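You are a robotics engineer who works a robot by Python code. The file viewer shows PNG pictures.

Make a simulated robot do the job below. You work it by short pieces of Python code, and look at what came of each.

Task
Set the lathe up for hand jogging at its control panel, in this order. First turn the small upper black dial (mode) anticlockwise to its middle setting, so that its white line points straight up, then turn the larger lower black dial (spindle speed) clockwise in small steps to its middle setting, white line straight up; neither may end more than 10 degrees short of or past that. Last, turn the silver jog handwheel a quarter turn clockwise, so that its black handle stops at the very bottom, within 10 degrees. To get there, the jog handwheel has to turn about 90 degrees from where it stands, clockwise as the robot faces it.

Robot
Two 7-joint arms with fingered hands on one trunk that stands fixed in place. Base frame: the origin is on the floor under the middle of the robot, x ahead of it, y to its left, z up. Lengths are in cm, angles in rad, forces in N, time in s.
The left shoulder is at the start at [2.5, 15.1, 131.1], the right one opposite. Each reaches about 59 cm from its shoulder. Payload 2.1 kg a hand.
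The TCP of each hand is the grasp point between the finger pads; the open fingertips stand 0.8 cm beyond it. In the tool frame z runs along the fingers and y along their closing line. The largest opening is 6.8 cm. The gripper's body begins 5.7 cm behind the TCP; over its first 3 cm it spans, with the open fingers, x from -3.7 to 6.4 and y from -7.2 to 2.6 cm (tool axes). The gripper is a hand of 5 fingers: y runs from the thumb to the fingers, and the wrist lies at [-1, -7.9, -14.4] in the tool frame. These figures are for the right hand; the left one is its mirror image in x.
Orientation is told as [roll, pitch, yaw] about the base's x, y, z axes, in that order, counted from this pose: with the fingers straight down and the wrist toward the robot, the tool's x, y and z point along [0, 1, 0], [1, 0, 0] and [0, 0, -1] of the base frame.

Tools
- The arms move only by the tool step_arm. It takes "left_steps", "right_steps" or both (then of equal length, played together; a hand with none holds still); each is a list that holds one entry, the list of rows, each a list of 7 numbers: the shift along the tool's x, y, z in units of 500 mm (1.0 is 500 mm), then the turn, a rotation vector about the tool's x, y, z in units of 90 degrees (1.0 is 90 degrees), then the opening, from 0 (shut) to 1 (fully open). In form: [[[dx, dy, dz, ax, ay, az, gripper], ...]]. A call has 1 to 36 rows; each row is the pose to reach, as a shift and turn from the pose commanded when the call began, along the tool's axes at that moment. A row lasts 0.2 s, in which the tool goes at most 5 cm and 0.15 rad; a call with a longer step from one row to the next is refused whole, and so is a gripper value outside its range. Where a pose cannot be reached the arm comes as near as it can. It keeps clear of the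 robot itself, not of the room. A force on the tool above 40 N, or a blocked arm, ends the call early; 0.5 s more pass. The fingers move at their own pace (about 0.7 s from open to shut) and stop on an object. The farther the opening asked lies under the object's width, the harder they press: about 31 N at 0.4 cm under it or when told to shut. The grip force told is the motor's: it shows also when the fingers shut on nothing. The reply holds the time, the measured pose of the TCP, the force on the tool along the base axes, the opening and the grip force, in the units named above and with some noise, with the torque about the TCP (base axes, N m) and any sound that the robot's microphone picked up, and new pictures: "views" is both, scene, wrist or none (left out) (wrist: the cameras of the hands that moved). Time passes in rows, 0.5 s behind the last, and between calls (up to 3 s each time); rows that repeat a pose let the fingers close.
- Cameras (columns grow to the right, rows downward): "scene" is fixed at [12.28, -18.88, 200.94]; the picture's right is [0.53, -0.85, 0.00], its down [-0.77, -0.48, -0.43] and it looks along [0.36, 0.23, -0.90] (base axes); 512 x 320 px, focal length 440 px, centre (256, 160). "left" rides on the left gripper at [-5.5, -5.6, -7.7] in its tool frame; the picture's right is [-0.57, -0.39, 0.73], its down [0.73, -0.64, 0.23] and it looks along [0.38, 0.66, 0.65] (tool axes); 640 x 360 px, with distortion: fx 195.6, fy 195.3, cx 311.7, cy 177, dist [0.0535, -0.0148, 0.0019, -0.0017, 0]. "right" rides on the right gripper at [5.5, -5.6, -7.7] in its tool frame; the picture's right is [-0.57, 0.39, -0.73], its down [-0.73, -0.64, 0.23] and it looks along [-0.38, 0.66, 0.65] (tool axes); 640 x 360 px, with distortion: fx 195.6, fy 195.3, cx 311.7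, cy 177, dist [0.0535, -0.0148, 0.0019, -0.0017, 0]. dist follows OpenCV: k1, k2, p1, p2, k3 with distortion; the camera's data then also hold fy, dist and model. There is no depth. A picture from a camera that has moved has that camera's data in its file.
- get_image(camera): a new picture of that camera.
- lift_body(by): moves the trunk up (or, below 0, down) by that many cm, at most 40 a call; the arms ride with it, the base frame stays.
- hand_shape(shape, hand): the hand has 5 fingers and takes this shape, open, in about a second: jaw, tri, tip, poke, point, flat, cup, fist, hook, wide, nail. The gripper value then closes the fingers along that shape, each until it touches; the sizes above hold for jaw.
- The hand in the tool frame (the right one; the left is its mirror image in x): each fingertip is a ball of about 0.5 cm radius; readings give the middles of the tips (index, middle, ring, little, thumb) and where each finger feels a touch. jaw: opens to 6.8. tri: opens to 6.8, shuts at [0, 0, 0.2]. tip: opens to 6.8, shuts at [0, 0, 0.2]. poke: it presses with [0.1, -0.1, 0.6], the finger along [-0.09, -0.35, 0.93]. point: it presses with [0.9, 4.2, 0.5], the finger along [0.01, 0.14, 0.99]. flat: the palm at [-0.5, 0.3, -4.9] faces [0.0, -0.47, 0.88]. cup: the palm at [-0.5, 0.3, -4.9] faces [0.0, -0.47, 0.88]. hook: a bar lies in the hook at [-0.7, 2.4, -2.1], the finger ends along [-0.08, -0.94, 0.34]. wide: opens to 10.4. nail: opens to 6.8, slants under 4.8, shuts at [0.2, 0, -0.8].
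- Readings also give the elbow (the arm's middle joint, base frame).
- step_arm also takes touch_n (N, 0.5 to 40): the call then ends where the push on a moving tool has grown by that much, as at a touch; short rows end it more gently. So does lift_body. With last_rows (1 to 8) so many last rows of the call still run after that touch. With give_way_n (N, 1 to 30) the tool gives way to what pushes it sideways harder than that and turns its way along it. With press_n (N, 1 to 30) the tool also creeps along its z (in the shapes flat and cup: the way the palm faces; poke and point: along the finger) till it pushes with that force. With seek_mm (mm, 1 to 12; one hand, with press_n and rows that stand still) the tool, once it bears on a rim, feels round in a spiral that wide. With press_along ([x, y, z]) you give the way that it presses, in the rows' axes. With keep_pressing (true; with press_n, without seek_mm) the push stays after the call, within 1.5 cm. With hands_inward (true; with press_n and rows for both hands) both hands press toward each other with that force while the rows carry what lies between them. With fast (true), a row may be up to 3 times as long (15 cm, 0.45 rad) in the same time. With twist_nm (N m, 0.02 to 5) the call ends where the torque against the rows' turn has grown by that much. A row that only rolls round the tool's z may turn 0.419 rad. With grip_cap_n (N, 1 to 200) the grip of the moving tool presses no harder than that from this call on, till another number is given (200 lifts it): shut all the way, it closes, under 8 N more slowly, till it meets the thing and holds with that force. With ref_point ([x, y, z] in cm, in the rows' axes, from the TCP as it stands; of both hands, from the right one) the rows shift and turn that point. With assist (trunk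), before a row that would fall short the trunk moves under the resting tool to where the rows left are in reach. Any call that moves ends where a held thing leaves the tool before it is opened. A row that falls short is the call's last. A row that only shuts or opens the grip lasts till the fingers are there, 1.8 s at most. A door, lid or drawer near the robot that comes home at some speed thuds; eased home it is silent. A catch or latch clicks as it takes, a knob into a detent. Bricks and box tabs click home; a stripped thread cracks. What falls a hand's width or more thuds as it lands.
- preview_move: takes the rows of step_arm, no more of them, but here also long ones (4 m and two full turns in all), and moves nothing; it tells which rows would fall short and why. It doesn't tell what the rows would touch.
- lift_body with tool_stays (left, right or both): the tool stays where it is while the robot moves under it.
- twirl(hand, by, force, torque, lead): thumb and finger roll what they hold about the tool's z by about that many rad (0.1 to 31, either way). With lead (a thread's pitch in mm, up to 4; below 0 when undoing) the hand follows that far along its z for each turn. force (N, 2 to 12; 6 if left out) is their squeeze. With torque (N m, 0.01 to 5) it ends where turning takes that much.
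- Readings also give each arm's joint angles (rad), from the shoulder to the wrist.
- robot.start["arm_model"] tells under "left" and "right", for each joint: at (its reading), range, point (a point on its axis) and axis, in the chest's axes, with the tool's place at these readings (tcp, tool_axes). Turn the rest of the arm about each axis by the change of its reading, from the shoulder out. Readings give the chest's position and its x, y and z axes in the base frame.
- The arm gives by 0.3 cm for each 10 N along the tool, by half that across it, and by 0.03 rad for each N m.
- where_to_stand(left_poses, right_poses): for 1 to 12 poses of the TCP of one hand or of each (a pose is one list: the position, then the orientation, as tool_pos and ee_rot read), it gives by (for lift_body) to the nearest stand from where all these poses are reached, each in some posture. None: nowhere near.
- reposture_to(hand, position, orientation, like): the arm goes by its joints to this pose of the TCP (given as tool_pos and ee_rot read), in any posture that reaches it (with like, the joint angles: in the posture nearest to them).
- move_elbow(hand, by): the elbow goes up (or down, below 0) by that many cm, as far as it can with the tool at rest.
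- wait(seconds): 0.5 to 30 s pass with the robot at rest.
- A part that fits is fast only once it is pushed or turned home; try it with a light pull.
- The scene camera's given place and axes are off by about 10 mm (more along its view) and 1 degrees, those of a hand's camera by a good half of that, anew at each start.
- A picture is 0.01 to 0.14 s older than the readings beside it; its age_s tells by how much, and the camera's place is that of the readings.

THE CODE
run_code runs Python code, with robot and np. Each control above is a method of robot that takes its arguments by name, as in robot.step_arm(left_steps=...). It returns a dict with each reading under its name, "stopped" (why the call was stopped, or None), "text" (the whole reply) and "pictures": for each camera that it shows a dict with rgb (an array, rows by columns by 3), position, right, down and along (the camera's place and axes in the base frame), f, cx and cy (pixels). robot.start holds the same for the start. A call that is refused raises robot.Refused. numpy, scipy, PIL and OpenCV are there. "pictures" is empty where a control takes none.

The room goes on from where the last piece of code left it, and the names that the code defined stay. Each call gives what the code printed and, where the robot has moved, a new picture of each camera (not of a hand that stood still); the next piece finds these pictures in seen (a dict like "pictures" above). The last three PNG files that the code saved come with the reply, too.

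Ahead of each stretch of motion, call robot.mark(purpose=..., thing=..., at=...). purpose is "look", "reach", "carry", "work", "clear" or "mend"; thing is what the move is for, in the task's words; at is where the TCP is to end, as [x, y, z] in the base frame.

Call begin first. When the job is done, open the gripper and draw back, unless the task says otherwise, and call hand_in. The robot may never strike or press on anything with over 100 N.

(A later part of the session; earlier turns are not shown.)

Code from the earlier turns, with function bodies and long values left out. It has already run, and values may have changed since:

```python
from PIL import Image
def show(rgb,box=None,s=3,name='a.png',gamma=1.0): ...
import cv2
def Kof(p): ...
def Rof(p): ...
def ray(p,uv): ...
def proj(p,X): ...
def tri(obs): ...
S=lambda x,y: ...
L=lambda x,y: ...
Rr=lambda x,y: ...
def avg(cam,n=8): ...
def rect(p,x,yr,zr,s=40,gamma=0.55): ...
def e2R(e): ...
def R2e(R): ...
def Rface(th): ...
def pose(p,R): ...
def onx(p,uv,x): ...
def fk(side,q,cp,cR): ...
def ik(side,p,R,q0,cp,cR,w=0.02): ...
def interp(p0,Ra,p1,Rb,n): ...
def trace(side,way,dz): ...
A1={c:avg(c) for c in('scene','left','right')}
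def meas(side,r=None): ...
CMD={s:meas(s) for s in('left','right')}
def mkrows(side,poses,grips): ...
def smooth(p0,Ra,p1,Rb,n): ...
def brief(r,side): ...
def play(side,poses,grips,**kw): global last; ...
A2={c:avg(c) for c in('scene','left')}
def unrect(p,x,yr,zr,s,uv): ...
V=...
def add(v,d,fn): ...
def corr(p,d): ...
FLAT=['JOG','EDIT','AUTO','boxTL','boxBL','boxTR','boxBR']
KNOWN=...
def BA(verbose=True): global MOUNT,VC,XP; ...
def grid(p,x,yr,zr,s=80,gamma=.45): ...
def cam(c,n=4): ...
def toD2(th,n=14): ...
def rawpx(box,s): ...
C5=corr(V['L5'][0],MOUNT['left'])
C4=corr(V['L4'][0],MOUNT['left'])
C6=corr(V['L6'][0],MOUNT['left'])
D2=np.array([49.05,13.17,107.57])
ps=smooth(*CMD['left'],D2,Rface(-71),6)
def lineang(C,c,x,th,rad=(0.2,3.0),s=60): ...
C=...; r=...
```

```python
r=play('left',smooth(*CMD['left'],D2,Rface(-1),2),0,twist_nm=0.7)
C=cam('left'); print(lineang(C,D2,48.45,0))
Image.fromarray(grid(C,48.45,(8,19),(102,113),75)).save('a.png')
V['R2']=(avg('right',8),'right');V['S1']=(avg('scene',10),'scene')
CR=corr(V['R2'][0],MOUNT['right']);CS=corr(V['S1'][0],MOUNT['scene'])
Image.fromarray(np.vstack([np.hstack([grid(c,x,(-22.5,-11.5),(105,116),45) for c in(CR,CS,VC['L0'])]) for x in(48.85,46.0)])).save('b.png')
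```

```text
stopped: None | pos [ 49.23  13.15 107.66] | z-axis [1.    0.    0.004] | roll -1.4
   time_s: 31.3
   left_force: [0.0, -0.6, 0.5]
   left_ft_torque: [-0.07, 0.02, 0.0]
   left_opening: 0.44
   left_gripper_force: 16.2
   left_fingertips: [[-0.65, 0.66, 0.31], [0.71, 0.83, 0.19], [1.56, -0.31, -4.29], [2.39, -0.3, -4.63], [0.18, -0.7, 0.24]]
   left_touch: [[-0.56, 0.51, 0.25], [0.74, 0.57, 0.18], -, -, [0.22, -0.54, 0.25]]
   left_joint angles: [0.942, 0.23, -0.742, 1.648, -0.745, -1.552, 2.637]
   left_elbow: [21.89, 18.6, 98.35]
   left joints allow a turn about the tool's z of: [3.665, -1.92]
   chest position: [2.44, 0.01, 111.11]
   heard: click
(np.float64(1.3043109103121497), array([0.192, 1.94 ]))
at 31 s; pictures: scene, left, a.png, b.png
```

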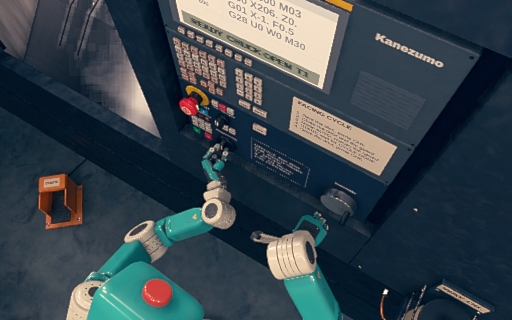

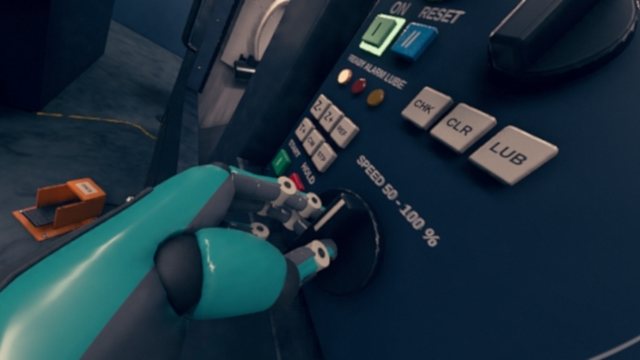

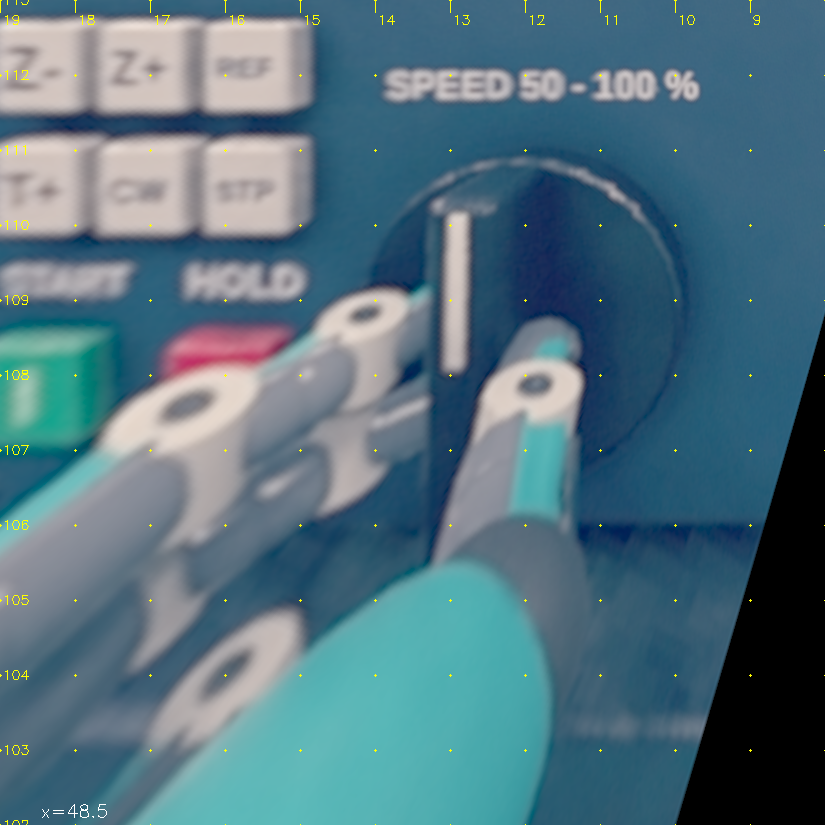

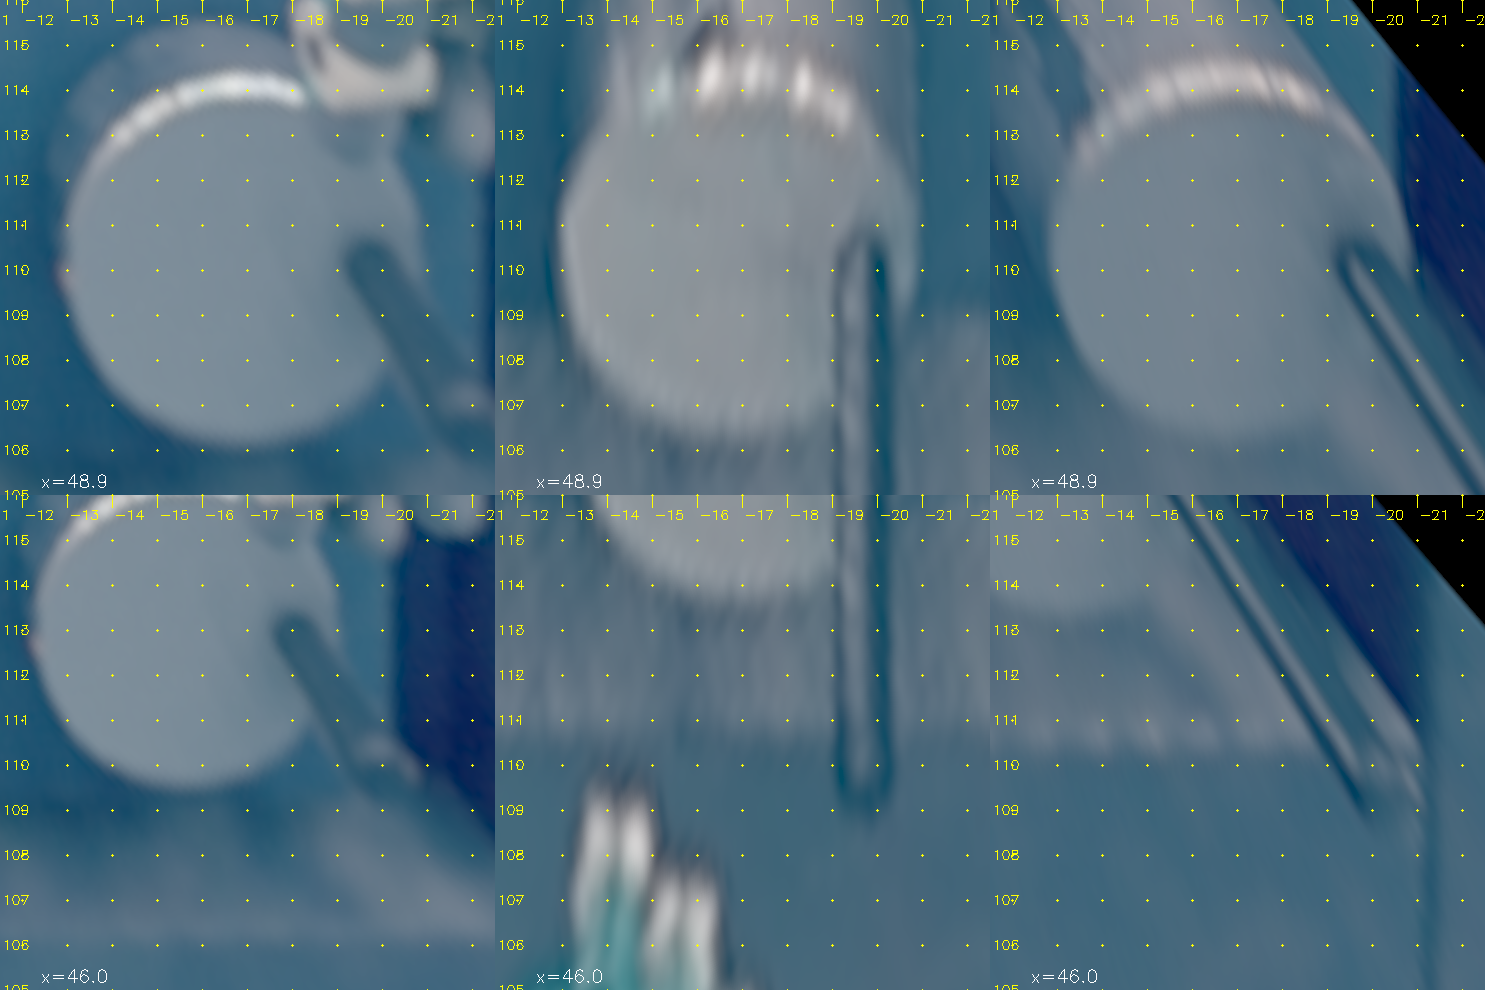

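```python
LE=np.array([40.5,15,109.5])
robot.mark(purpose="clear",thing="larger lower black dial (spindle speed)",at=LE.tolist())
ps=[(D2,Rface(-1))]*2+[(D2-[1.0,0,0],Rface(-1)),(D2-[2.6,0,0],Rface(-1)),(D2-[4.6,-.3,-.3],Rface(2)),(D2-[6.6,-1,-1],Rface(7)),(D2-[8,-1.6,-1.7],Rface(11)),(LE,Rface(13))]
r=play('left',ps,[.25,.42,.45,.5,.65,.8,.95,1])
C=cam('left',6)
print(lineang(C,D2,48.45,0),lineang(C,np.array([0,13.2,118.4]),48.6,0))
Image.fromarray(grid(C,48.5,(6,22),(102,126),45)).save('a.png')
WC=np.array([47.2,-16.85,110.15]);WR=2.8
def wpose(a): return WC+WR*np.array([0,-np.cos(np.radians(a)),-np.sin(np.radians(a))]),Rface(90+a)
CMD['right']=meas('right')
pre=wpose(0)[0]-[5.2,0,0]
psR=smooth(*CMD['right'],pre,Rface(90),15)
ex=[wpose(a) for a in np.linspace(0,96,13)]
print(robot.preview_move(right_steps=[mkrows('right',psR+ex,[.5]*28)])['text'])
```

```text
stopped: None | pos [ 40.7   15.06 109.41] | z-axis [ 1.    -0.003  0.004] | roll 12.7
   time_s: 34.5
   left_force: [-0.1, 1.2, 1.3]
   left_ft_torque: [-0.01, 0.02, 0.0]
   left_opening: 6.58
   left_gripper_force: 0.2
   left_fingertips: [[-0.6, 3.64, 0.18], [0.49, 3.89, 0.28], [1.59, -0.5, -3.7], [2.34, -0.64, -4.15], [-0.03, -3.88, 0.17]]
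   left_joint angles: [0.761, 0.457, -0.778, 2.204, -0.859, -1.726, 2.309]
   left_elbow: [18.17, 22.94, 96.59]
   left joints allow a turn about the tool's z of: [2.618, -1.745]
   chest position: [2.4, 0.01, 111.16]
(np.float64(1.008929051005111), array([0.218, 2.095])) (np.float64(-0.39527293127827007), array([0.232, 1.3  ]))
every row is in reach
right fingertips at the last pose, as now bent (base frame): [[47.3, -20.3, 107.5], [47.4, -20.2, 106.3], [47.1, -20.1, 105.3], [45.9, -19.8, 104.3], [47.2, -12.6, 107.9]]
at 34 s; pictures: scene, left, a.png
```

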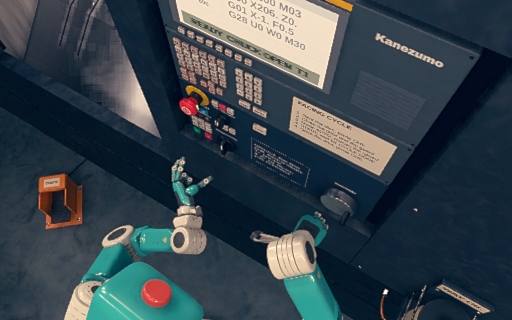

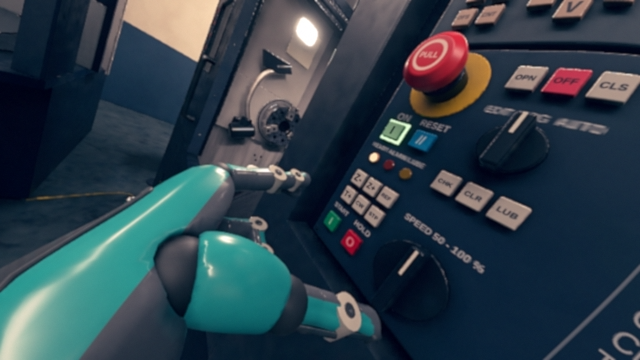

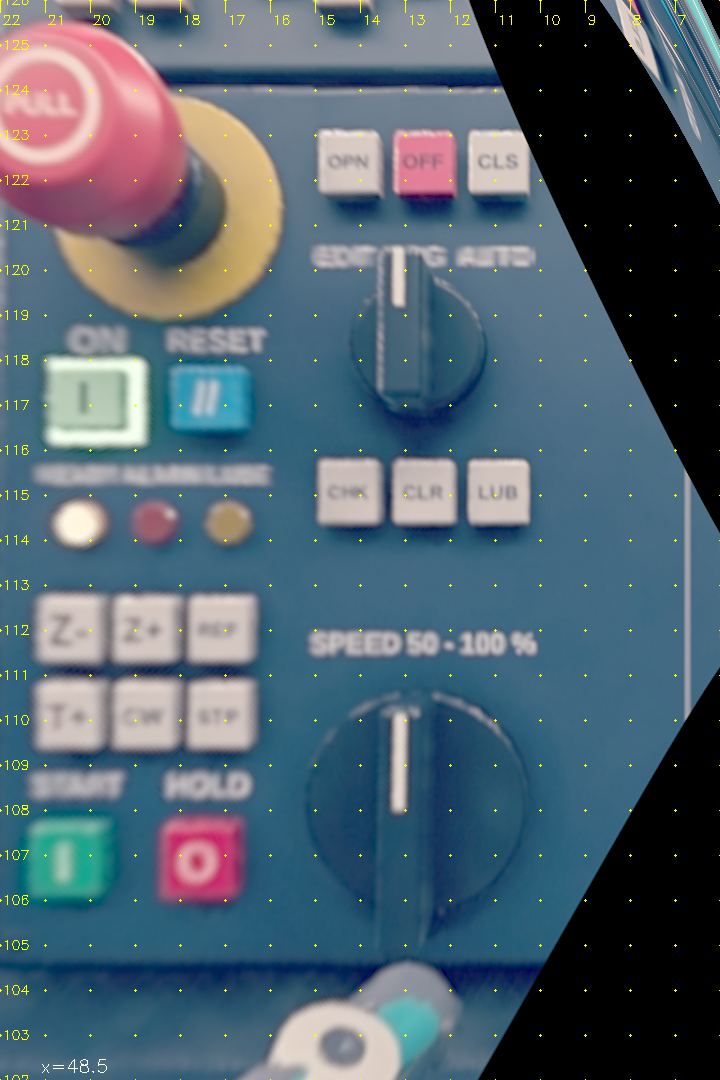

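```python
robot.mark(purpose="reach",thing="black handle of the silver jog handwheel",at=wpose(0)[0].tolist())
last=robot.hand_shape(shape='tri',hand='right')
r=play('right',psR,np.linspace(1,.5,15))
V['R3']=(avg('right',8),'right')
CR3=corr(V['R3'][0],MOUNT['right'])
Image.fromarray(np.hstack([grid(CR3,x,(-23,-11),(104,116),55) for x in(48.85,46.0)])).save('a.png')
show(CR3['rgb'],(130,80,400,330),5,'b.png',0.5)
```

```text
stopped: None | pos [ 41.83 -19.47 110.35] | z-axis [ 1.    -0.005  0.003] | roll 89.9
   time_s: 39.6
   right_force: [0.0, -0.8, 0.0]
   right_ft_torque: [0.0, 0.01, 0.02]
   right_opening: 3.35
   right_gripper_force: 0.1
   right_fingertips: [[0.51, 2.2, 0.31], [-0.59, 2.28, 0.28], [-1.66, -0.5, -3.65], [-2.35, -0.58, -4.03], [-0.01, -2.15, 0.18]]
   right_joint angles: [1.061, 1.192, -1.281, 2.105, -1.134, -1.141, 2.11]
   right_elbow: [12.99, -34.53, 105.22]
   right joints allow a turn about the tool's z of: [3.142, -1.396]
   chest position: [2.27, -0.02, 111.01]
at 40 s; pictures: scene, right, a.png, b.png
```

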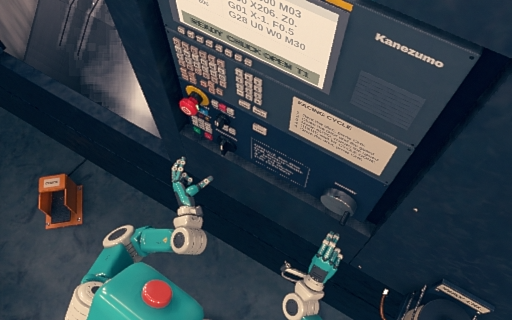

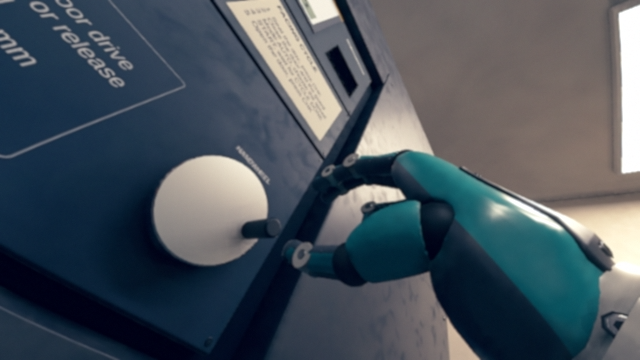

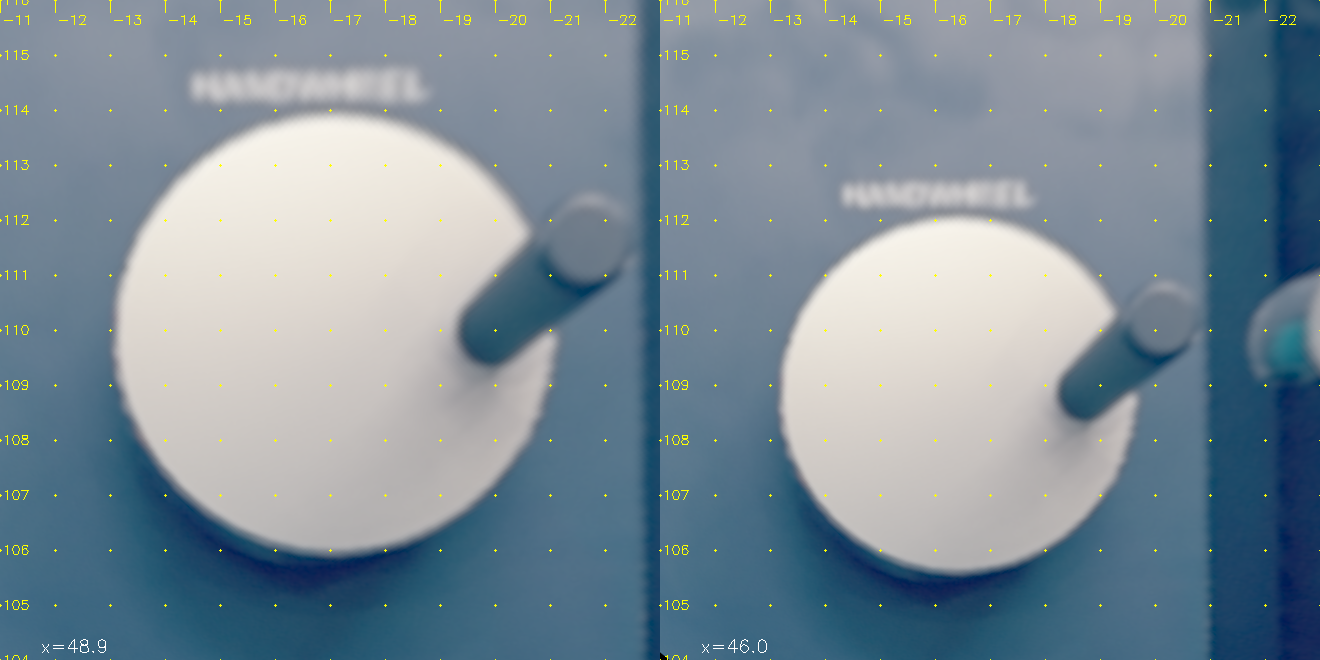

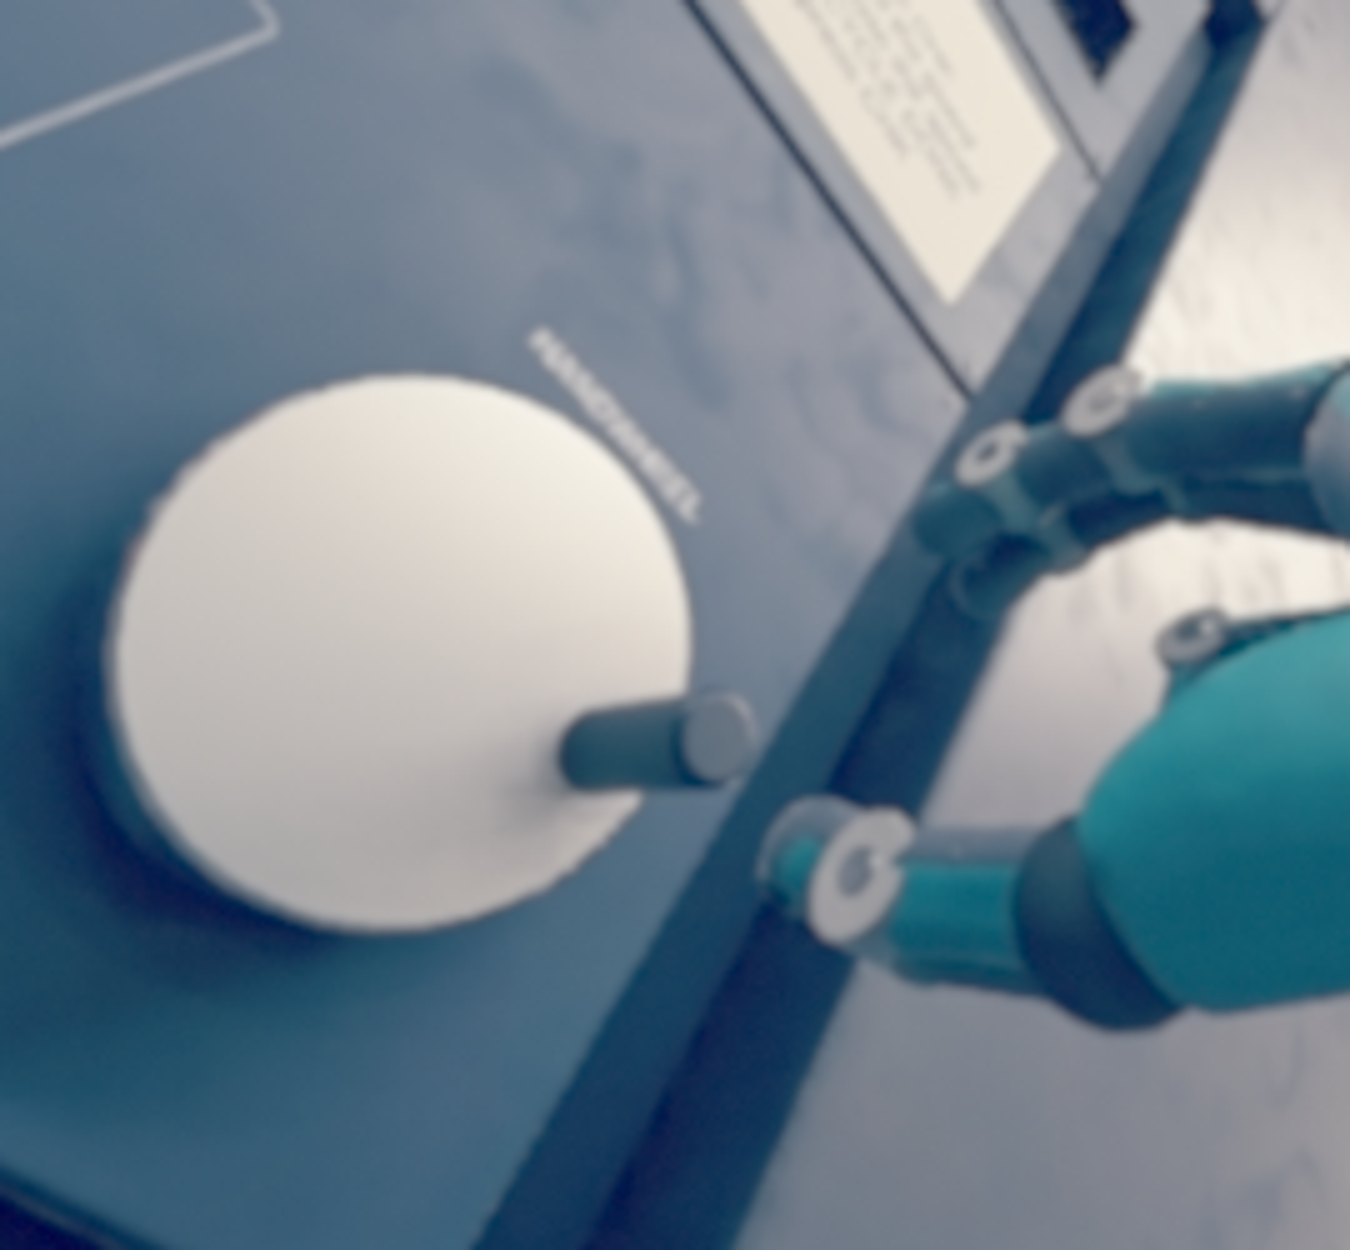

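```python
add('R3',dict(boxTR=(275,30),labelBR=(950,308),handle_tip=(718,738)),rawpx((130,80),5))
add('R3',dict(handle_base=(493,331),wc=(335,334)),lambda uv:unrect(CR3,48.85,(-23,-11),(104,116),55,uv))
add('R2',dict(wc=(243,263),handle_base=(368,265)),lambda uv:unrect(CR,48.85,(-22.5,-11.5),(105,116),45,uv))
add('R2',dict(boxBL=(66,43),boxTR=(619,320),boxBR=(418,475),labelBR=(1252,552)),rawpx((150,0),4))
add('S',dict(wc=(736-495,252)),lambda uv:unrect(CS,48.85,(-22.5,-11.5),(105,116),45,uv))
add('L0',dict(wc=(1230-990,252)),lambda uv:unrect(VC['L0'],48.85,(-22.5,-11.5),(105,116),45,uv))
p,R=meas('right'); tipsR=p+np.array(last['right_fingertips'])@R.T
KNOWN+=[('R3',tipsR[i],np.array([130+u/5-.5,80+v/5-.5]),s) for i,(u,v,s) in {0:(952,520,1.),1:(985,583,1.),4:(818,856,2.)}.items()]
print((proj(CR3,tipsR)+.5-[130,80])*5)
V.pop('S1',None)
BA(['wc','handle_tip','handle_base','boxTR','labelBR'])
Image.fromarray(np.hstack([grid(VC['R3'],x,(-23,-11),(104,116),55) for x in(XP['wc'][0],XP['handle_tip'][0])])).save('a.png')
```

```text
[[ 934.894  517.247]
 [ 983.549  571.417]
 [1266.305  787.607]
 [1336.789  840.792]
 [ 812.343  831.875]]
rms 0.6508094752159092 plane [51.126  0.007  0.001] [0.071 0.005 0.003]
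[[-0.213 -0.126 -1.184  0.004  0.004  0.018]
 [-0.214 -0.641  0.719  0.     0.01  -0.003]
 [-0.245 -0.129 -0.418 -0.008 -0.001 -0.003]]
labelBR [ 51.165 -21.482 127.653] [0.1   0.098 0.104] {'S': 0.2, 'R0': 0.5, 'R1': 0.1, 'R3': 0.3, 'R2': 0.0}
boxTR [ 51.075  -8.293 116.168] [0.087 0.064 0.08 ] {'S': 0.4, 'L0': 0.3, 'R0': 0.3, 'R1': 0.1, 'R3': 0.3, 'R2': 0.1}
handle_tip [ 45.863 -19.695 110.016] [0.107 0.09  0.089] {'S': 0.5, 'L0': 0.4, 'R0': 1.2, 'R1': 0.4, 'R3': 1.3}
handle_base [ 48.799 -19.663 109.927] [0.108 0.091 0.087] {'S': 0.4, 'L0': 0.6, 'R0': 0.9, 'R1': 0.2, 'R3': 0.4, 'R2': 0.2}
wc [ 48.886 -16.907 109.942] [0.109 0.083 0.085] {'R3': 0.3, 'R2': 0.1, 'S': 0.2, 'L0': 0.7}
at 40 s; pictures: a.png
```

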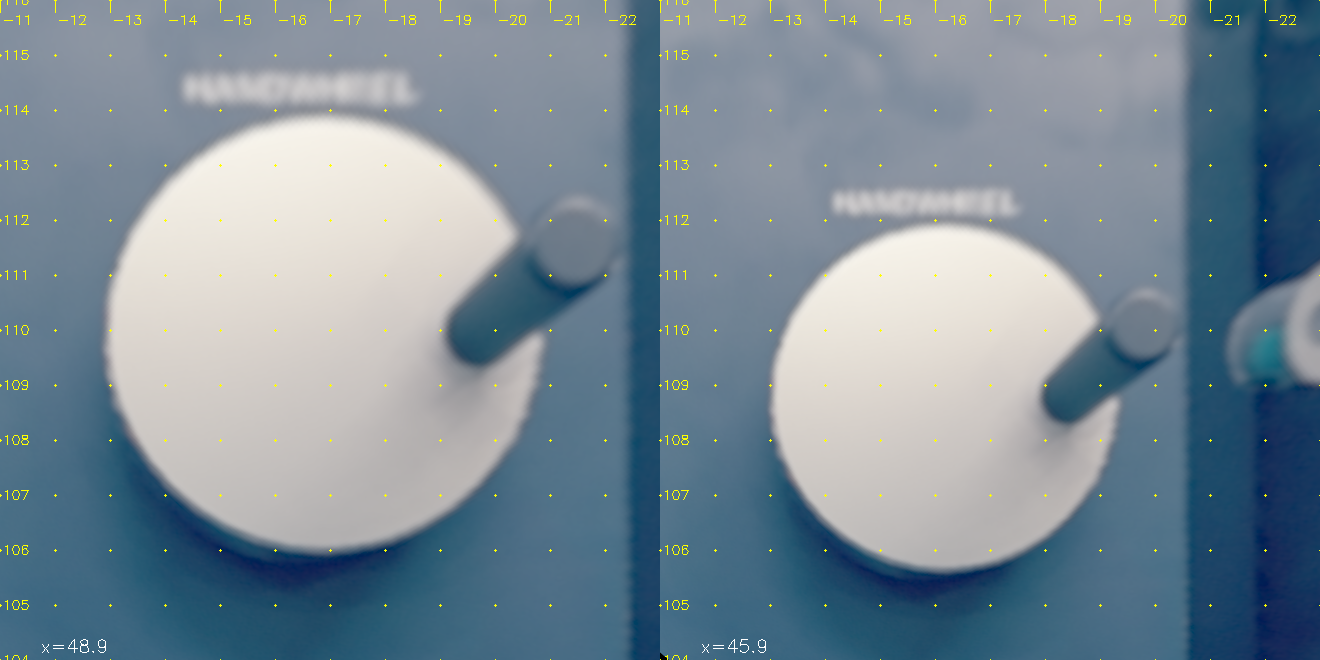

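```python
WC=np.array([47.1,-16.9,109.94]);WR=2.8
CMD['right']=meas('right'); p0,Ra=CMD['right']; H=wpose(0)[0]
ps=[]
for i,(p,R) in enumerate(smooth(p0,Ra,H,Rface(90),6)):
    u=min(1,(i+1)/3); p=p.copy(); p[1:]=p0[1:]+(H[1:]-p0[1:])*u; ps.append((p,R))
robot.mark(purpose="reach",thing="black handle of the silver jog handwheel",at=H.tolist())
r=play('right',ps,np.linspace(.48,.38,6),touch_n=5)
if r['stopped'] is None:
    robot.mark(purpose="work",thing="silver jog handwheel",at=wpose(90)[0].tolist())
    r=play('right',[wpose(0)]*2,0,grip_cap_n=10)
C=cam('right')
Image.fromarray(grid(C,48.88,(-23,-11),(104,116),55)).save('a.png')
show(C['rgb'],(180,100,420,320),4,'b.png',0.5)
```

```text
stopped: None | pos [ 47.04 -19.68 109.93] | z-axis [1.    0.008 0.003] | roll 90.0
   time_s: 42.1
   right_force: [-0.6, 0.3, 0.9]
   right_ft_torque: [0.03, 0.02, -0.03]
   right_opening: 2.52
   right_gripper_force: 0.1
   right_fingertips: [[0.56, 1.63, 0.29], [-0.55, 1.78, 0.23], [-1.66, -0.5, -3.65], [-2.35, -0.58, -4.03], [-0.02, -1.89, 0.23]]
   right_joint angles: [1.117, 1.016, -1.255, 1.787, -1.19, -1.005, 2.229]
   right_elbow: [15.77, -32.22, 104.4]
   right joints allow a turn about the tool's z of: [5.411, -1.92]
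   chest position: [2.32, -0.01, 111.01]
stopped: None | pos [ 47.06 -19.66 109.92] | z-axis [1.    0.004 0.001] | roll 90.0
   time_s: 43.6
   right_force: [1.1, 0.6, -0.6]
   right_mean force: [-0.22, 0.13, 0.21]
   right_ft_torque: [-0.01, 0.0, 0.01]
   right_opening: 0.62
   right_gripper_force: 7.4
   right_fingertips: [[0.54, 0.76, 0.36], [-0.52, 1.09, 0.36], [-1.58, -0.56, -3.96], [-2.4, -0.57, -4.37], [0.03, -0.82, 0.15]]
   right_touch: [[0.36, 0.54, 0.31], [-0.46, 0.75, 0.27], -, -, [-0.03, -0.55, 0.17]]
   right_joint angles: [1.117, 1.016, -1.255, 1.787, -1.19, -1.005, 2.231]
   right_elbow: [15.77, -32.22, 104.4]
   right joints allow a turn about the tool's z of: [5.411, -1.92]
   chest position: [2.31, 0.02, 111.01]
at 44 s; pictures: scene, right, a.png, b.png
```

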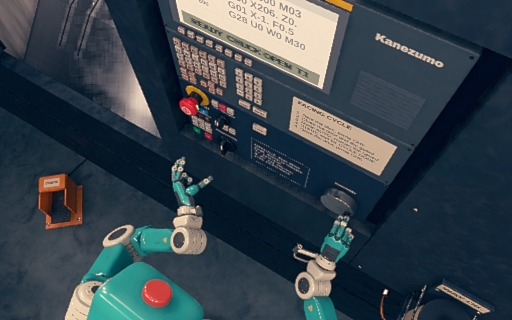

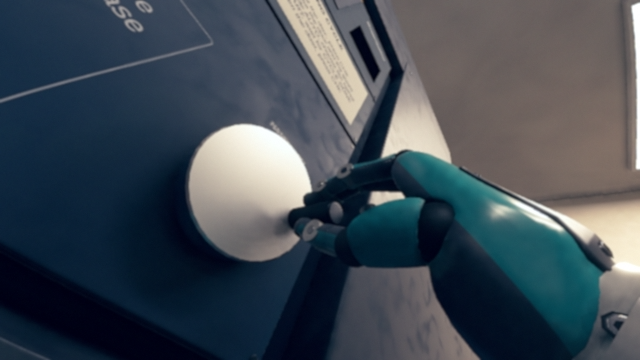

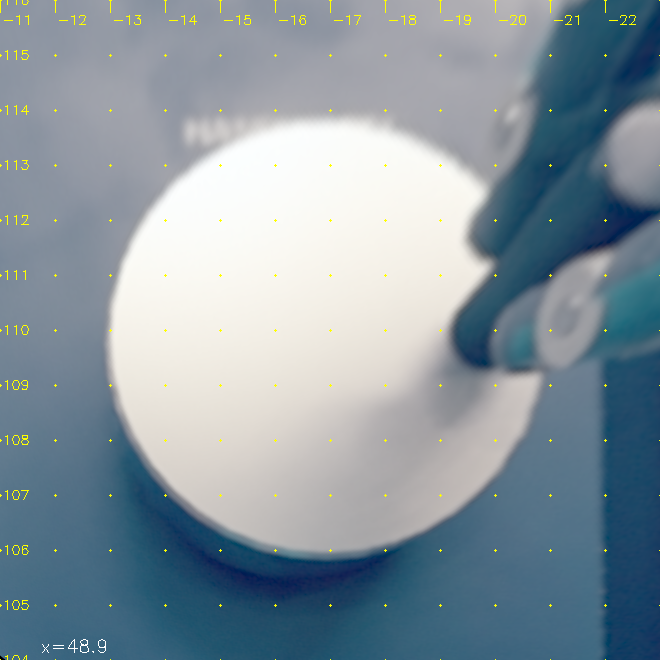

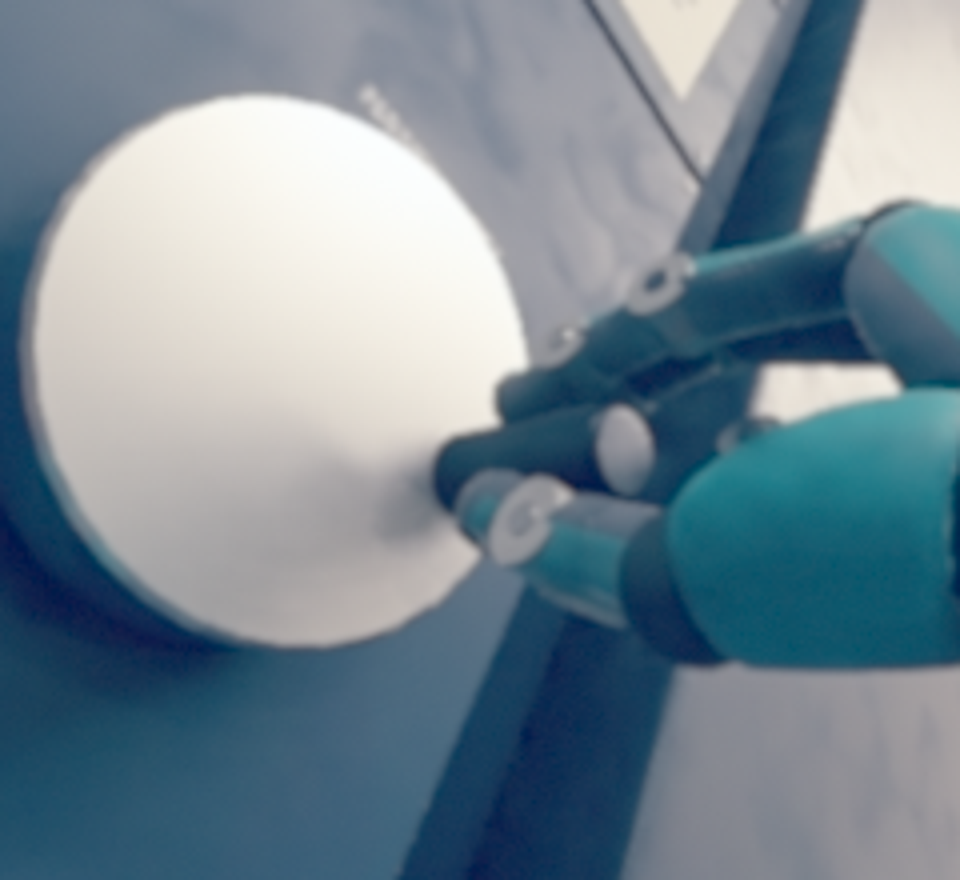

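```python
t=np.linspace(0,1,17)[1:]; u=.5*t+.5*(3*t**2-2*t**3)
ps=[wpose(90*a) for a in u]
print(robot.preview_move(right_steps=[mkrows('right',ps,[0]*16)])['text'])
robot.mark(purpose="work",thing="silver jog handwheel",at=wpose(90)[0].tolist())
r=play('right',ps,0,touch_n=15)
C=cam('right')
Image.fromarray(grid(C,48.88,(-23,-11),(104,116),55)).save('a.png')
show(C['rgb'],(180,100,420,320),4,'b.png',0.5)
```

```text
every row is in reach
right fingertips at the last pose, as now bent (base frame): [[47.4, -17.7, 107.5], [47.4, -17.9, 106.5], [43.2, -16.4, 105.4], [42.7, -16.3, 104.6], [47.3, -16.1, 107.0]]
stopped: None | pos [ 47.2  -16.86 107.22] | z-axis [1.    0.003 0.   ] | roll -179.8
   time_s: 47.2
   right_force: [1.5, -1.4, 5.1]
   right_ft_torque: [0.02, 0.0, -0.04]
   right_opening: 0.51
   right_gripper_force: 9.8
   right_fingertips: [[0.72, 0.79, 0.3], [-0.57, 0.91, 0.3], [-1.64, -0.3, -4.28], [-2.39, -0.38, -4.63], [0.13, -0.75, 0.22]]
   right_touch: [[0.5, 0.78, 0.25], [-0.39, 0.71, 0.47], -, -, [0.0, -0.49, 0.25]]
   right_joint angles: [0.934, 0.476, -0.827, 1.845, -0.6, -1.627, 2.698]
   right_elbow: [19.82, -23.29, 98.81]
   right joints allow a turn about the tool's z of: [2.269, -6.283]
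   chest position: [2.27, -0.03, 111.25]
at 47 s; pictures: scene, right, a.png, b.png
```

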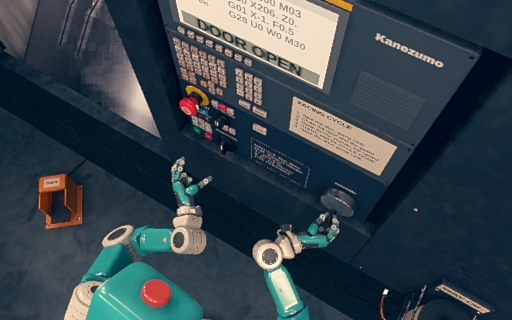

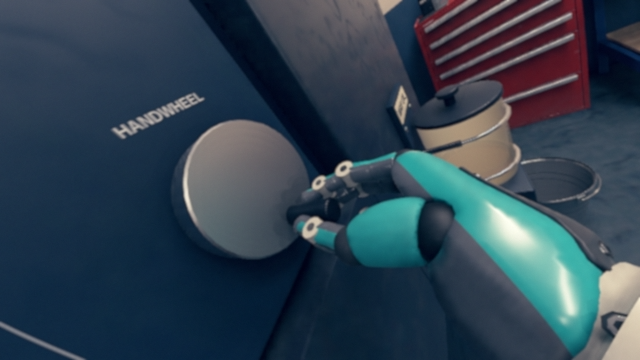

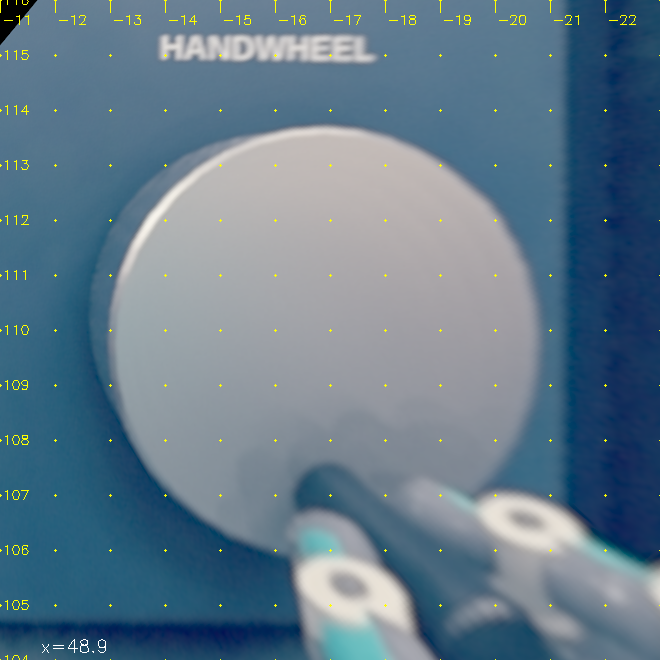

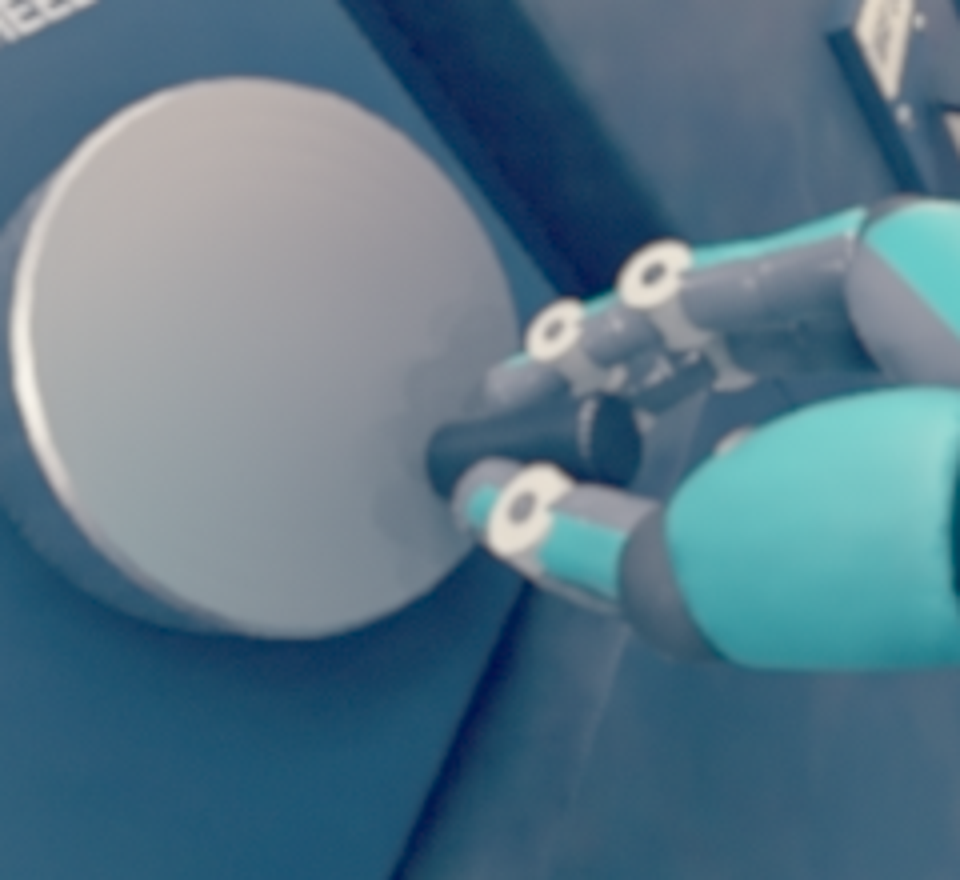

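```python
H,RH=wpose(90); RE=H+[-7.5,-1.5,1.0]
robot.mark(purpose="clear",thing="silver jog handwheel",at=RE.tolist())
ps=[(H,RH)]*2+[(H-[1,0,0],RH),(H-[2.6,0,0],RH),(H+[-4.5,-.3,.2],Rface(178)),(H+[-6.2,-.9,.6],Rface(173)),(H+[-7.2,-1.4,.9],Rface(169)),(RE,Rface(168))]
r=play('right',ps,[.28,.45,.55,.65,.8,.9,1,1])
C=cam('right',6);CL=cam('left',6);CS=cam('scene',8)
print('speed',lineang(CL,D2,48.45,0),'mode',lineang(CL,np.array([0,13.2,118.4]),48.6,0))
Image.fromarray(np.hstack([grid(c,48.88,(-23,-11),(104,116),55) for c in(C,CS)])).save('a.png')
Image.fromarray(grid(CL,48.5,(6,22),(102,126),35)).save('b.png')
Image.fromarray(np.hstack([np.uint8(255*(x['rgb']/255)**.6) for x in(A1['scene'],CS)])).resize((1536,480),Image.BICUBIC).save('c.png')
```

```text
stopped: None | pos [ 39.54 -18.39 108.02] | z-axis [1.    0.005 0.   ] | roll 168.1
   time_s: 51.3
   right_force: [0.2, 0.4, -0.4]
   right_ft_torque: [-0.01, -0.01, 0.01]
   right_opening: 6.41
   right_gripper_force: 0.1
   right_fingertips: [[0.66, 3.81, 0.15], [-0.6, 3.91, 0.24], [-1.57, -0.45, -3.71], [-2.36, -0.64, -4.13], [0.0, -3.88, 0.11]]
   right_joint angles: [0.672, 0.639, -0.731, 2.293, -0.773, -1.705, 2.419]
   right_elbow: [15.83, -26.41, 96.73]
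   right joints allow a turn about the tool's z of: [1.745, -2.793]
   chest position: [2.28, -0.05, 111.25]
speed (np.float64(1.2045355884444378), array([0.222, 2.104])) mode (np.float64(0.0030770233439919486), array([0.229, 1.3  ]))
at 51 s; pictures: scene, right, a.png, b.png, c.png
```

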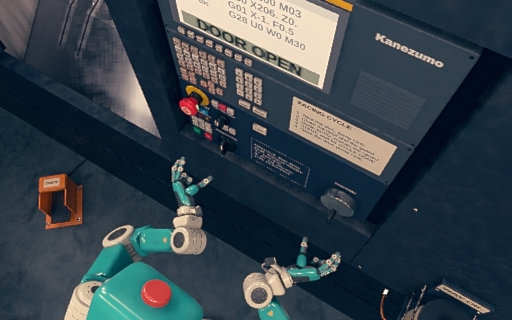

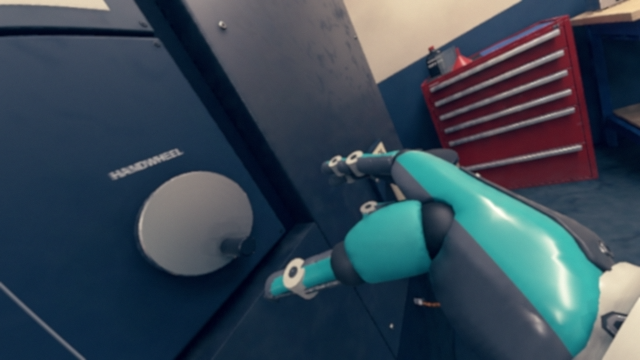

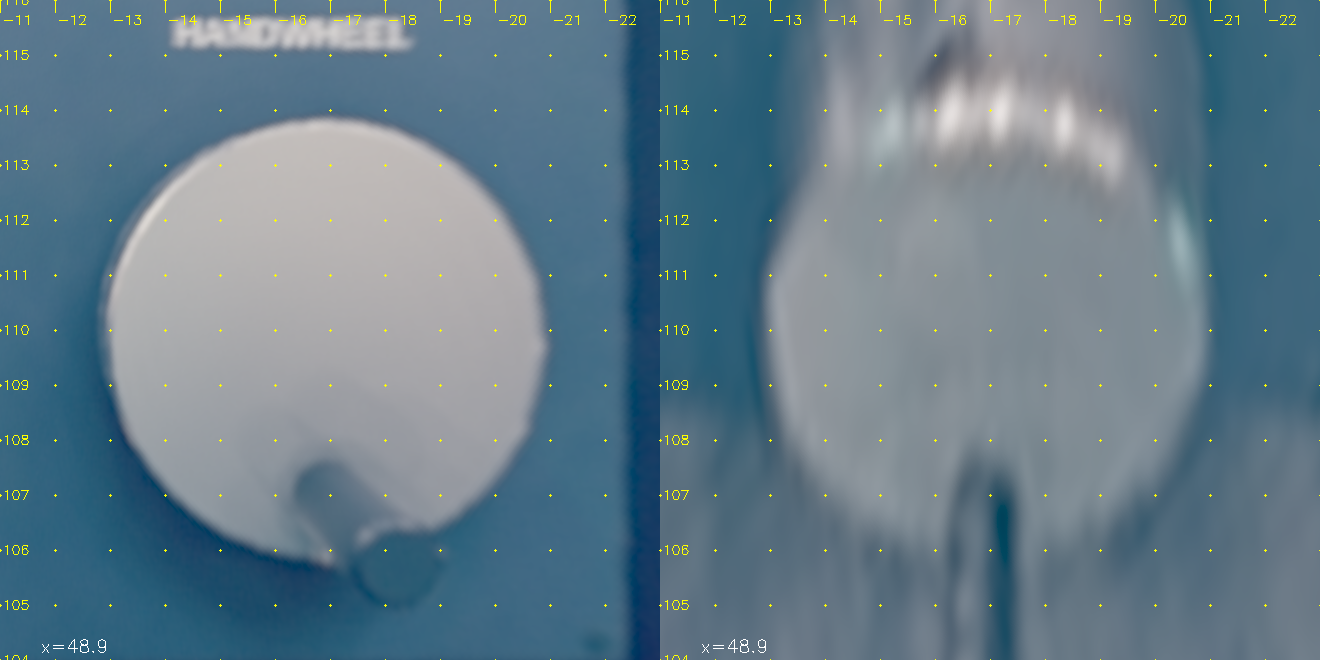

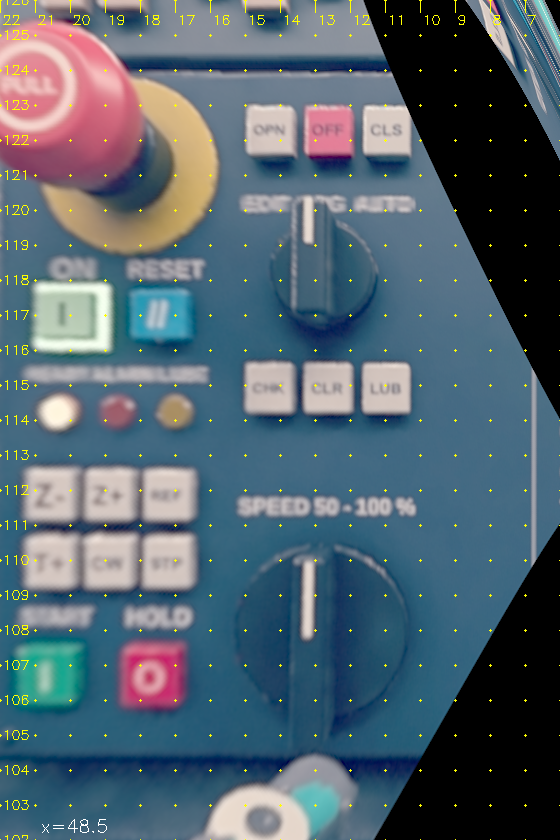

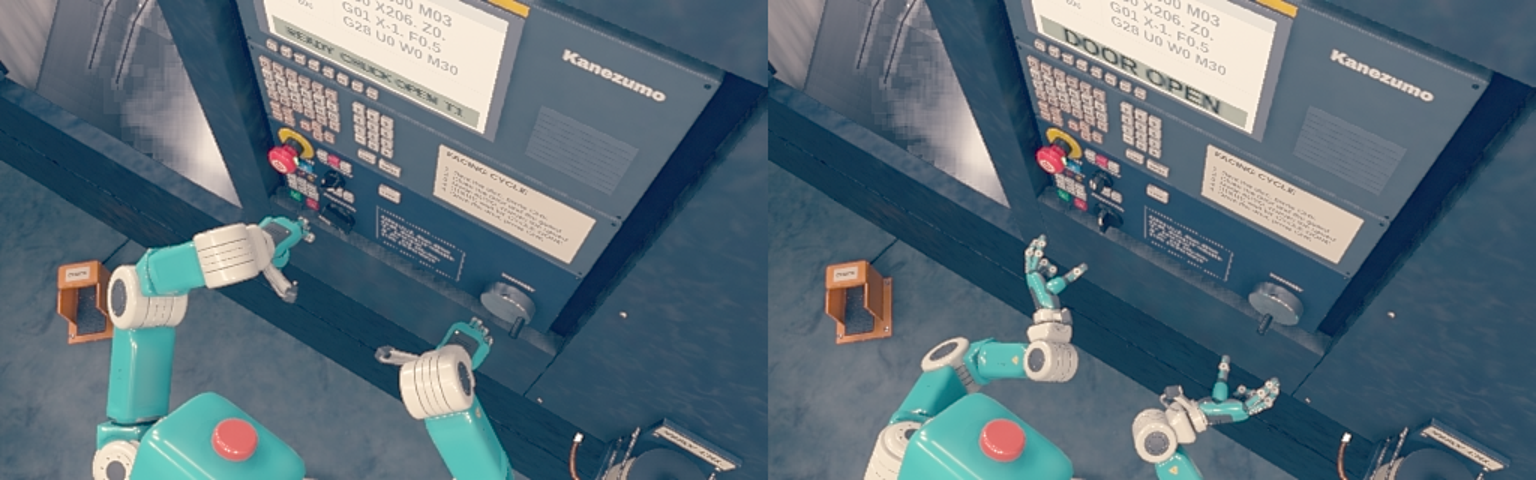

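Request:
hand_in()

```text
Handed in.
```

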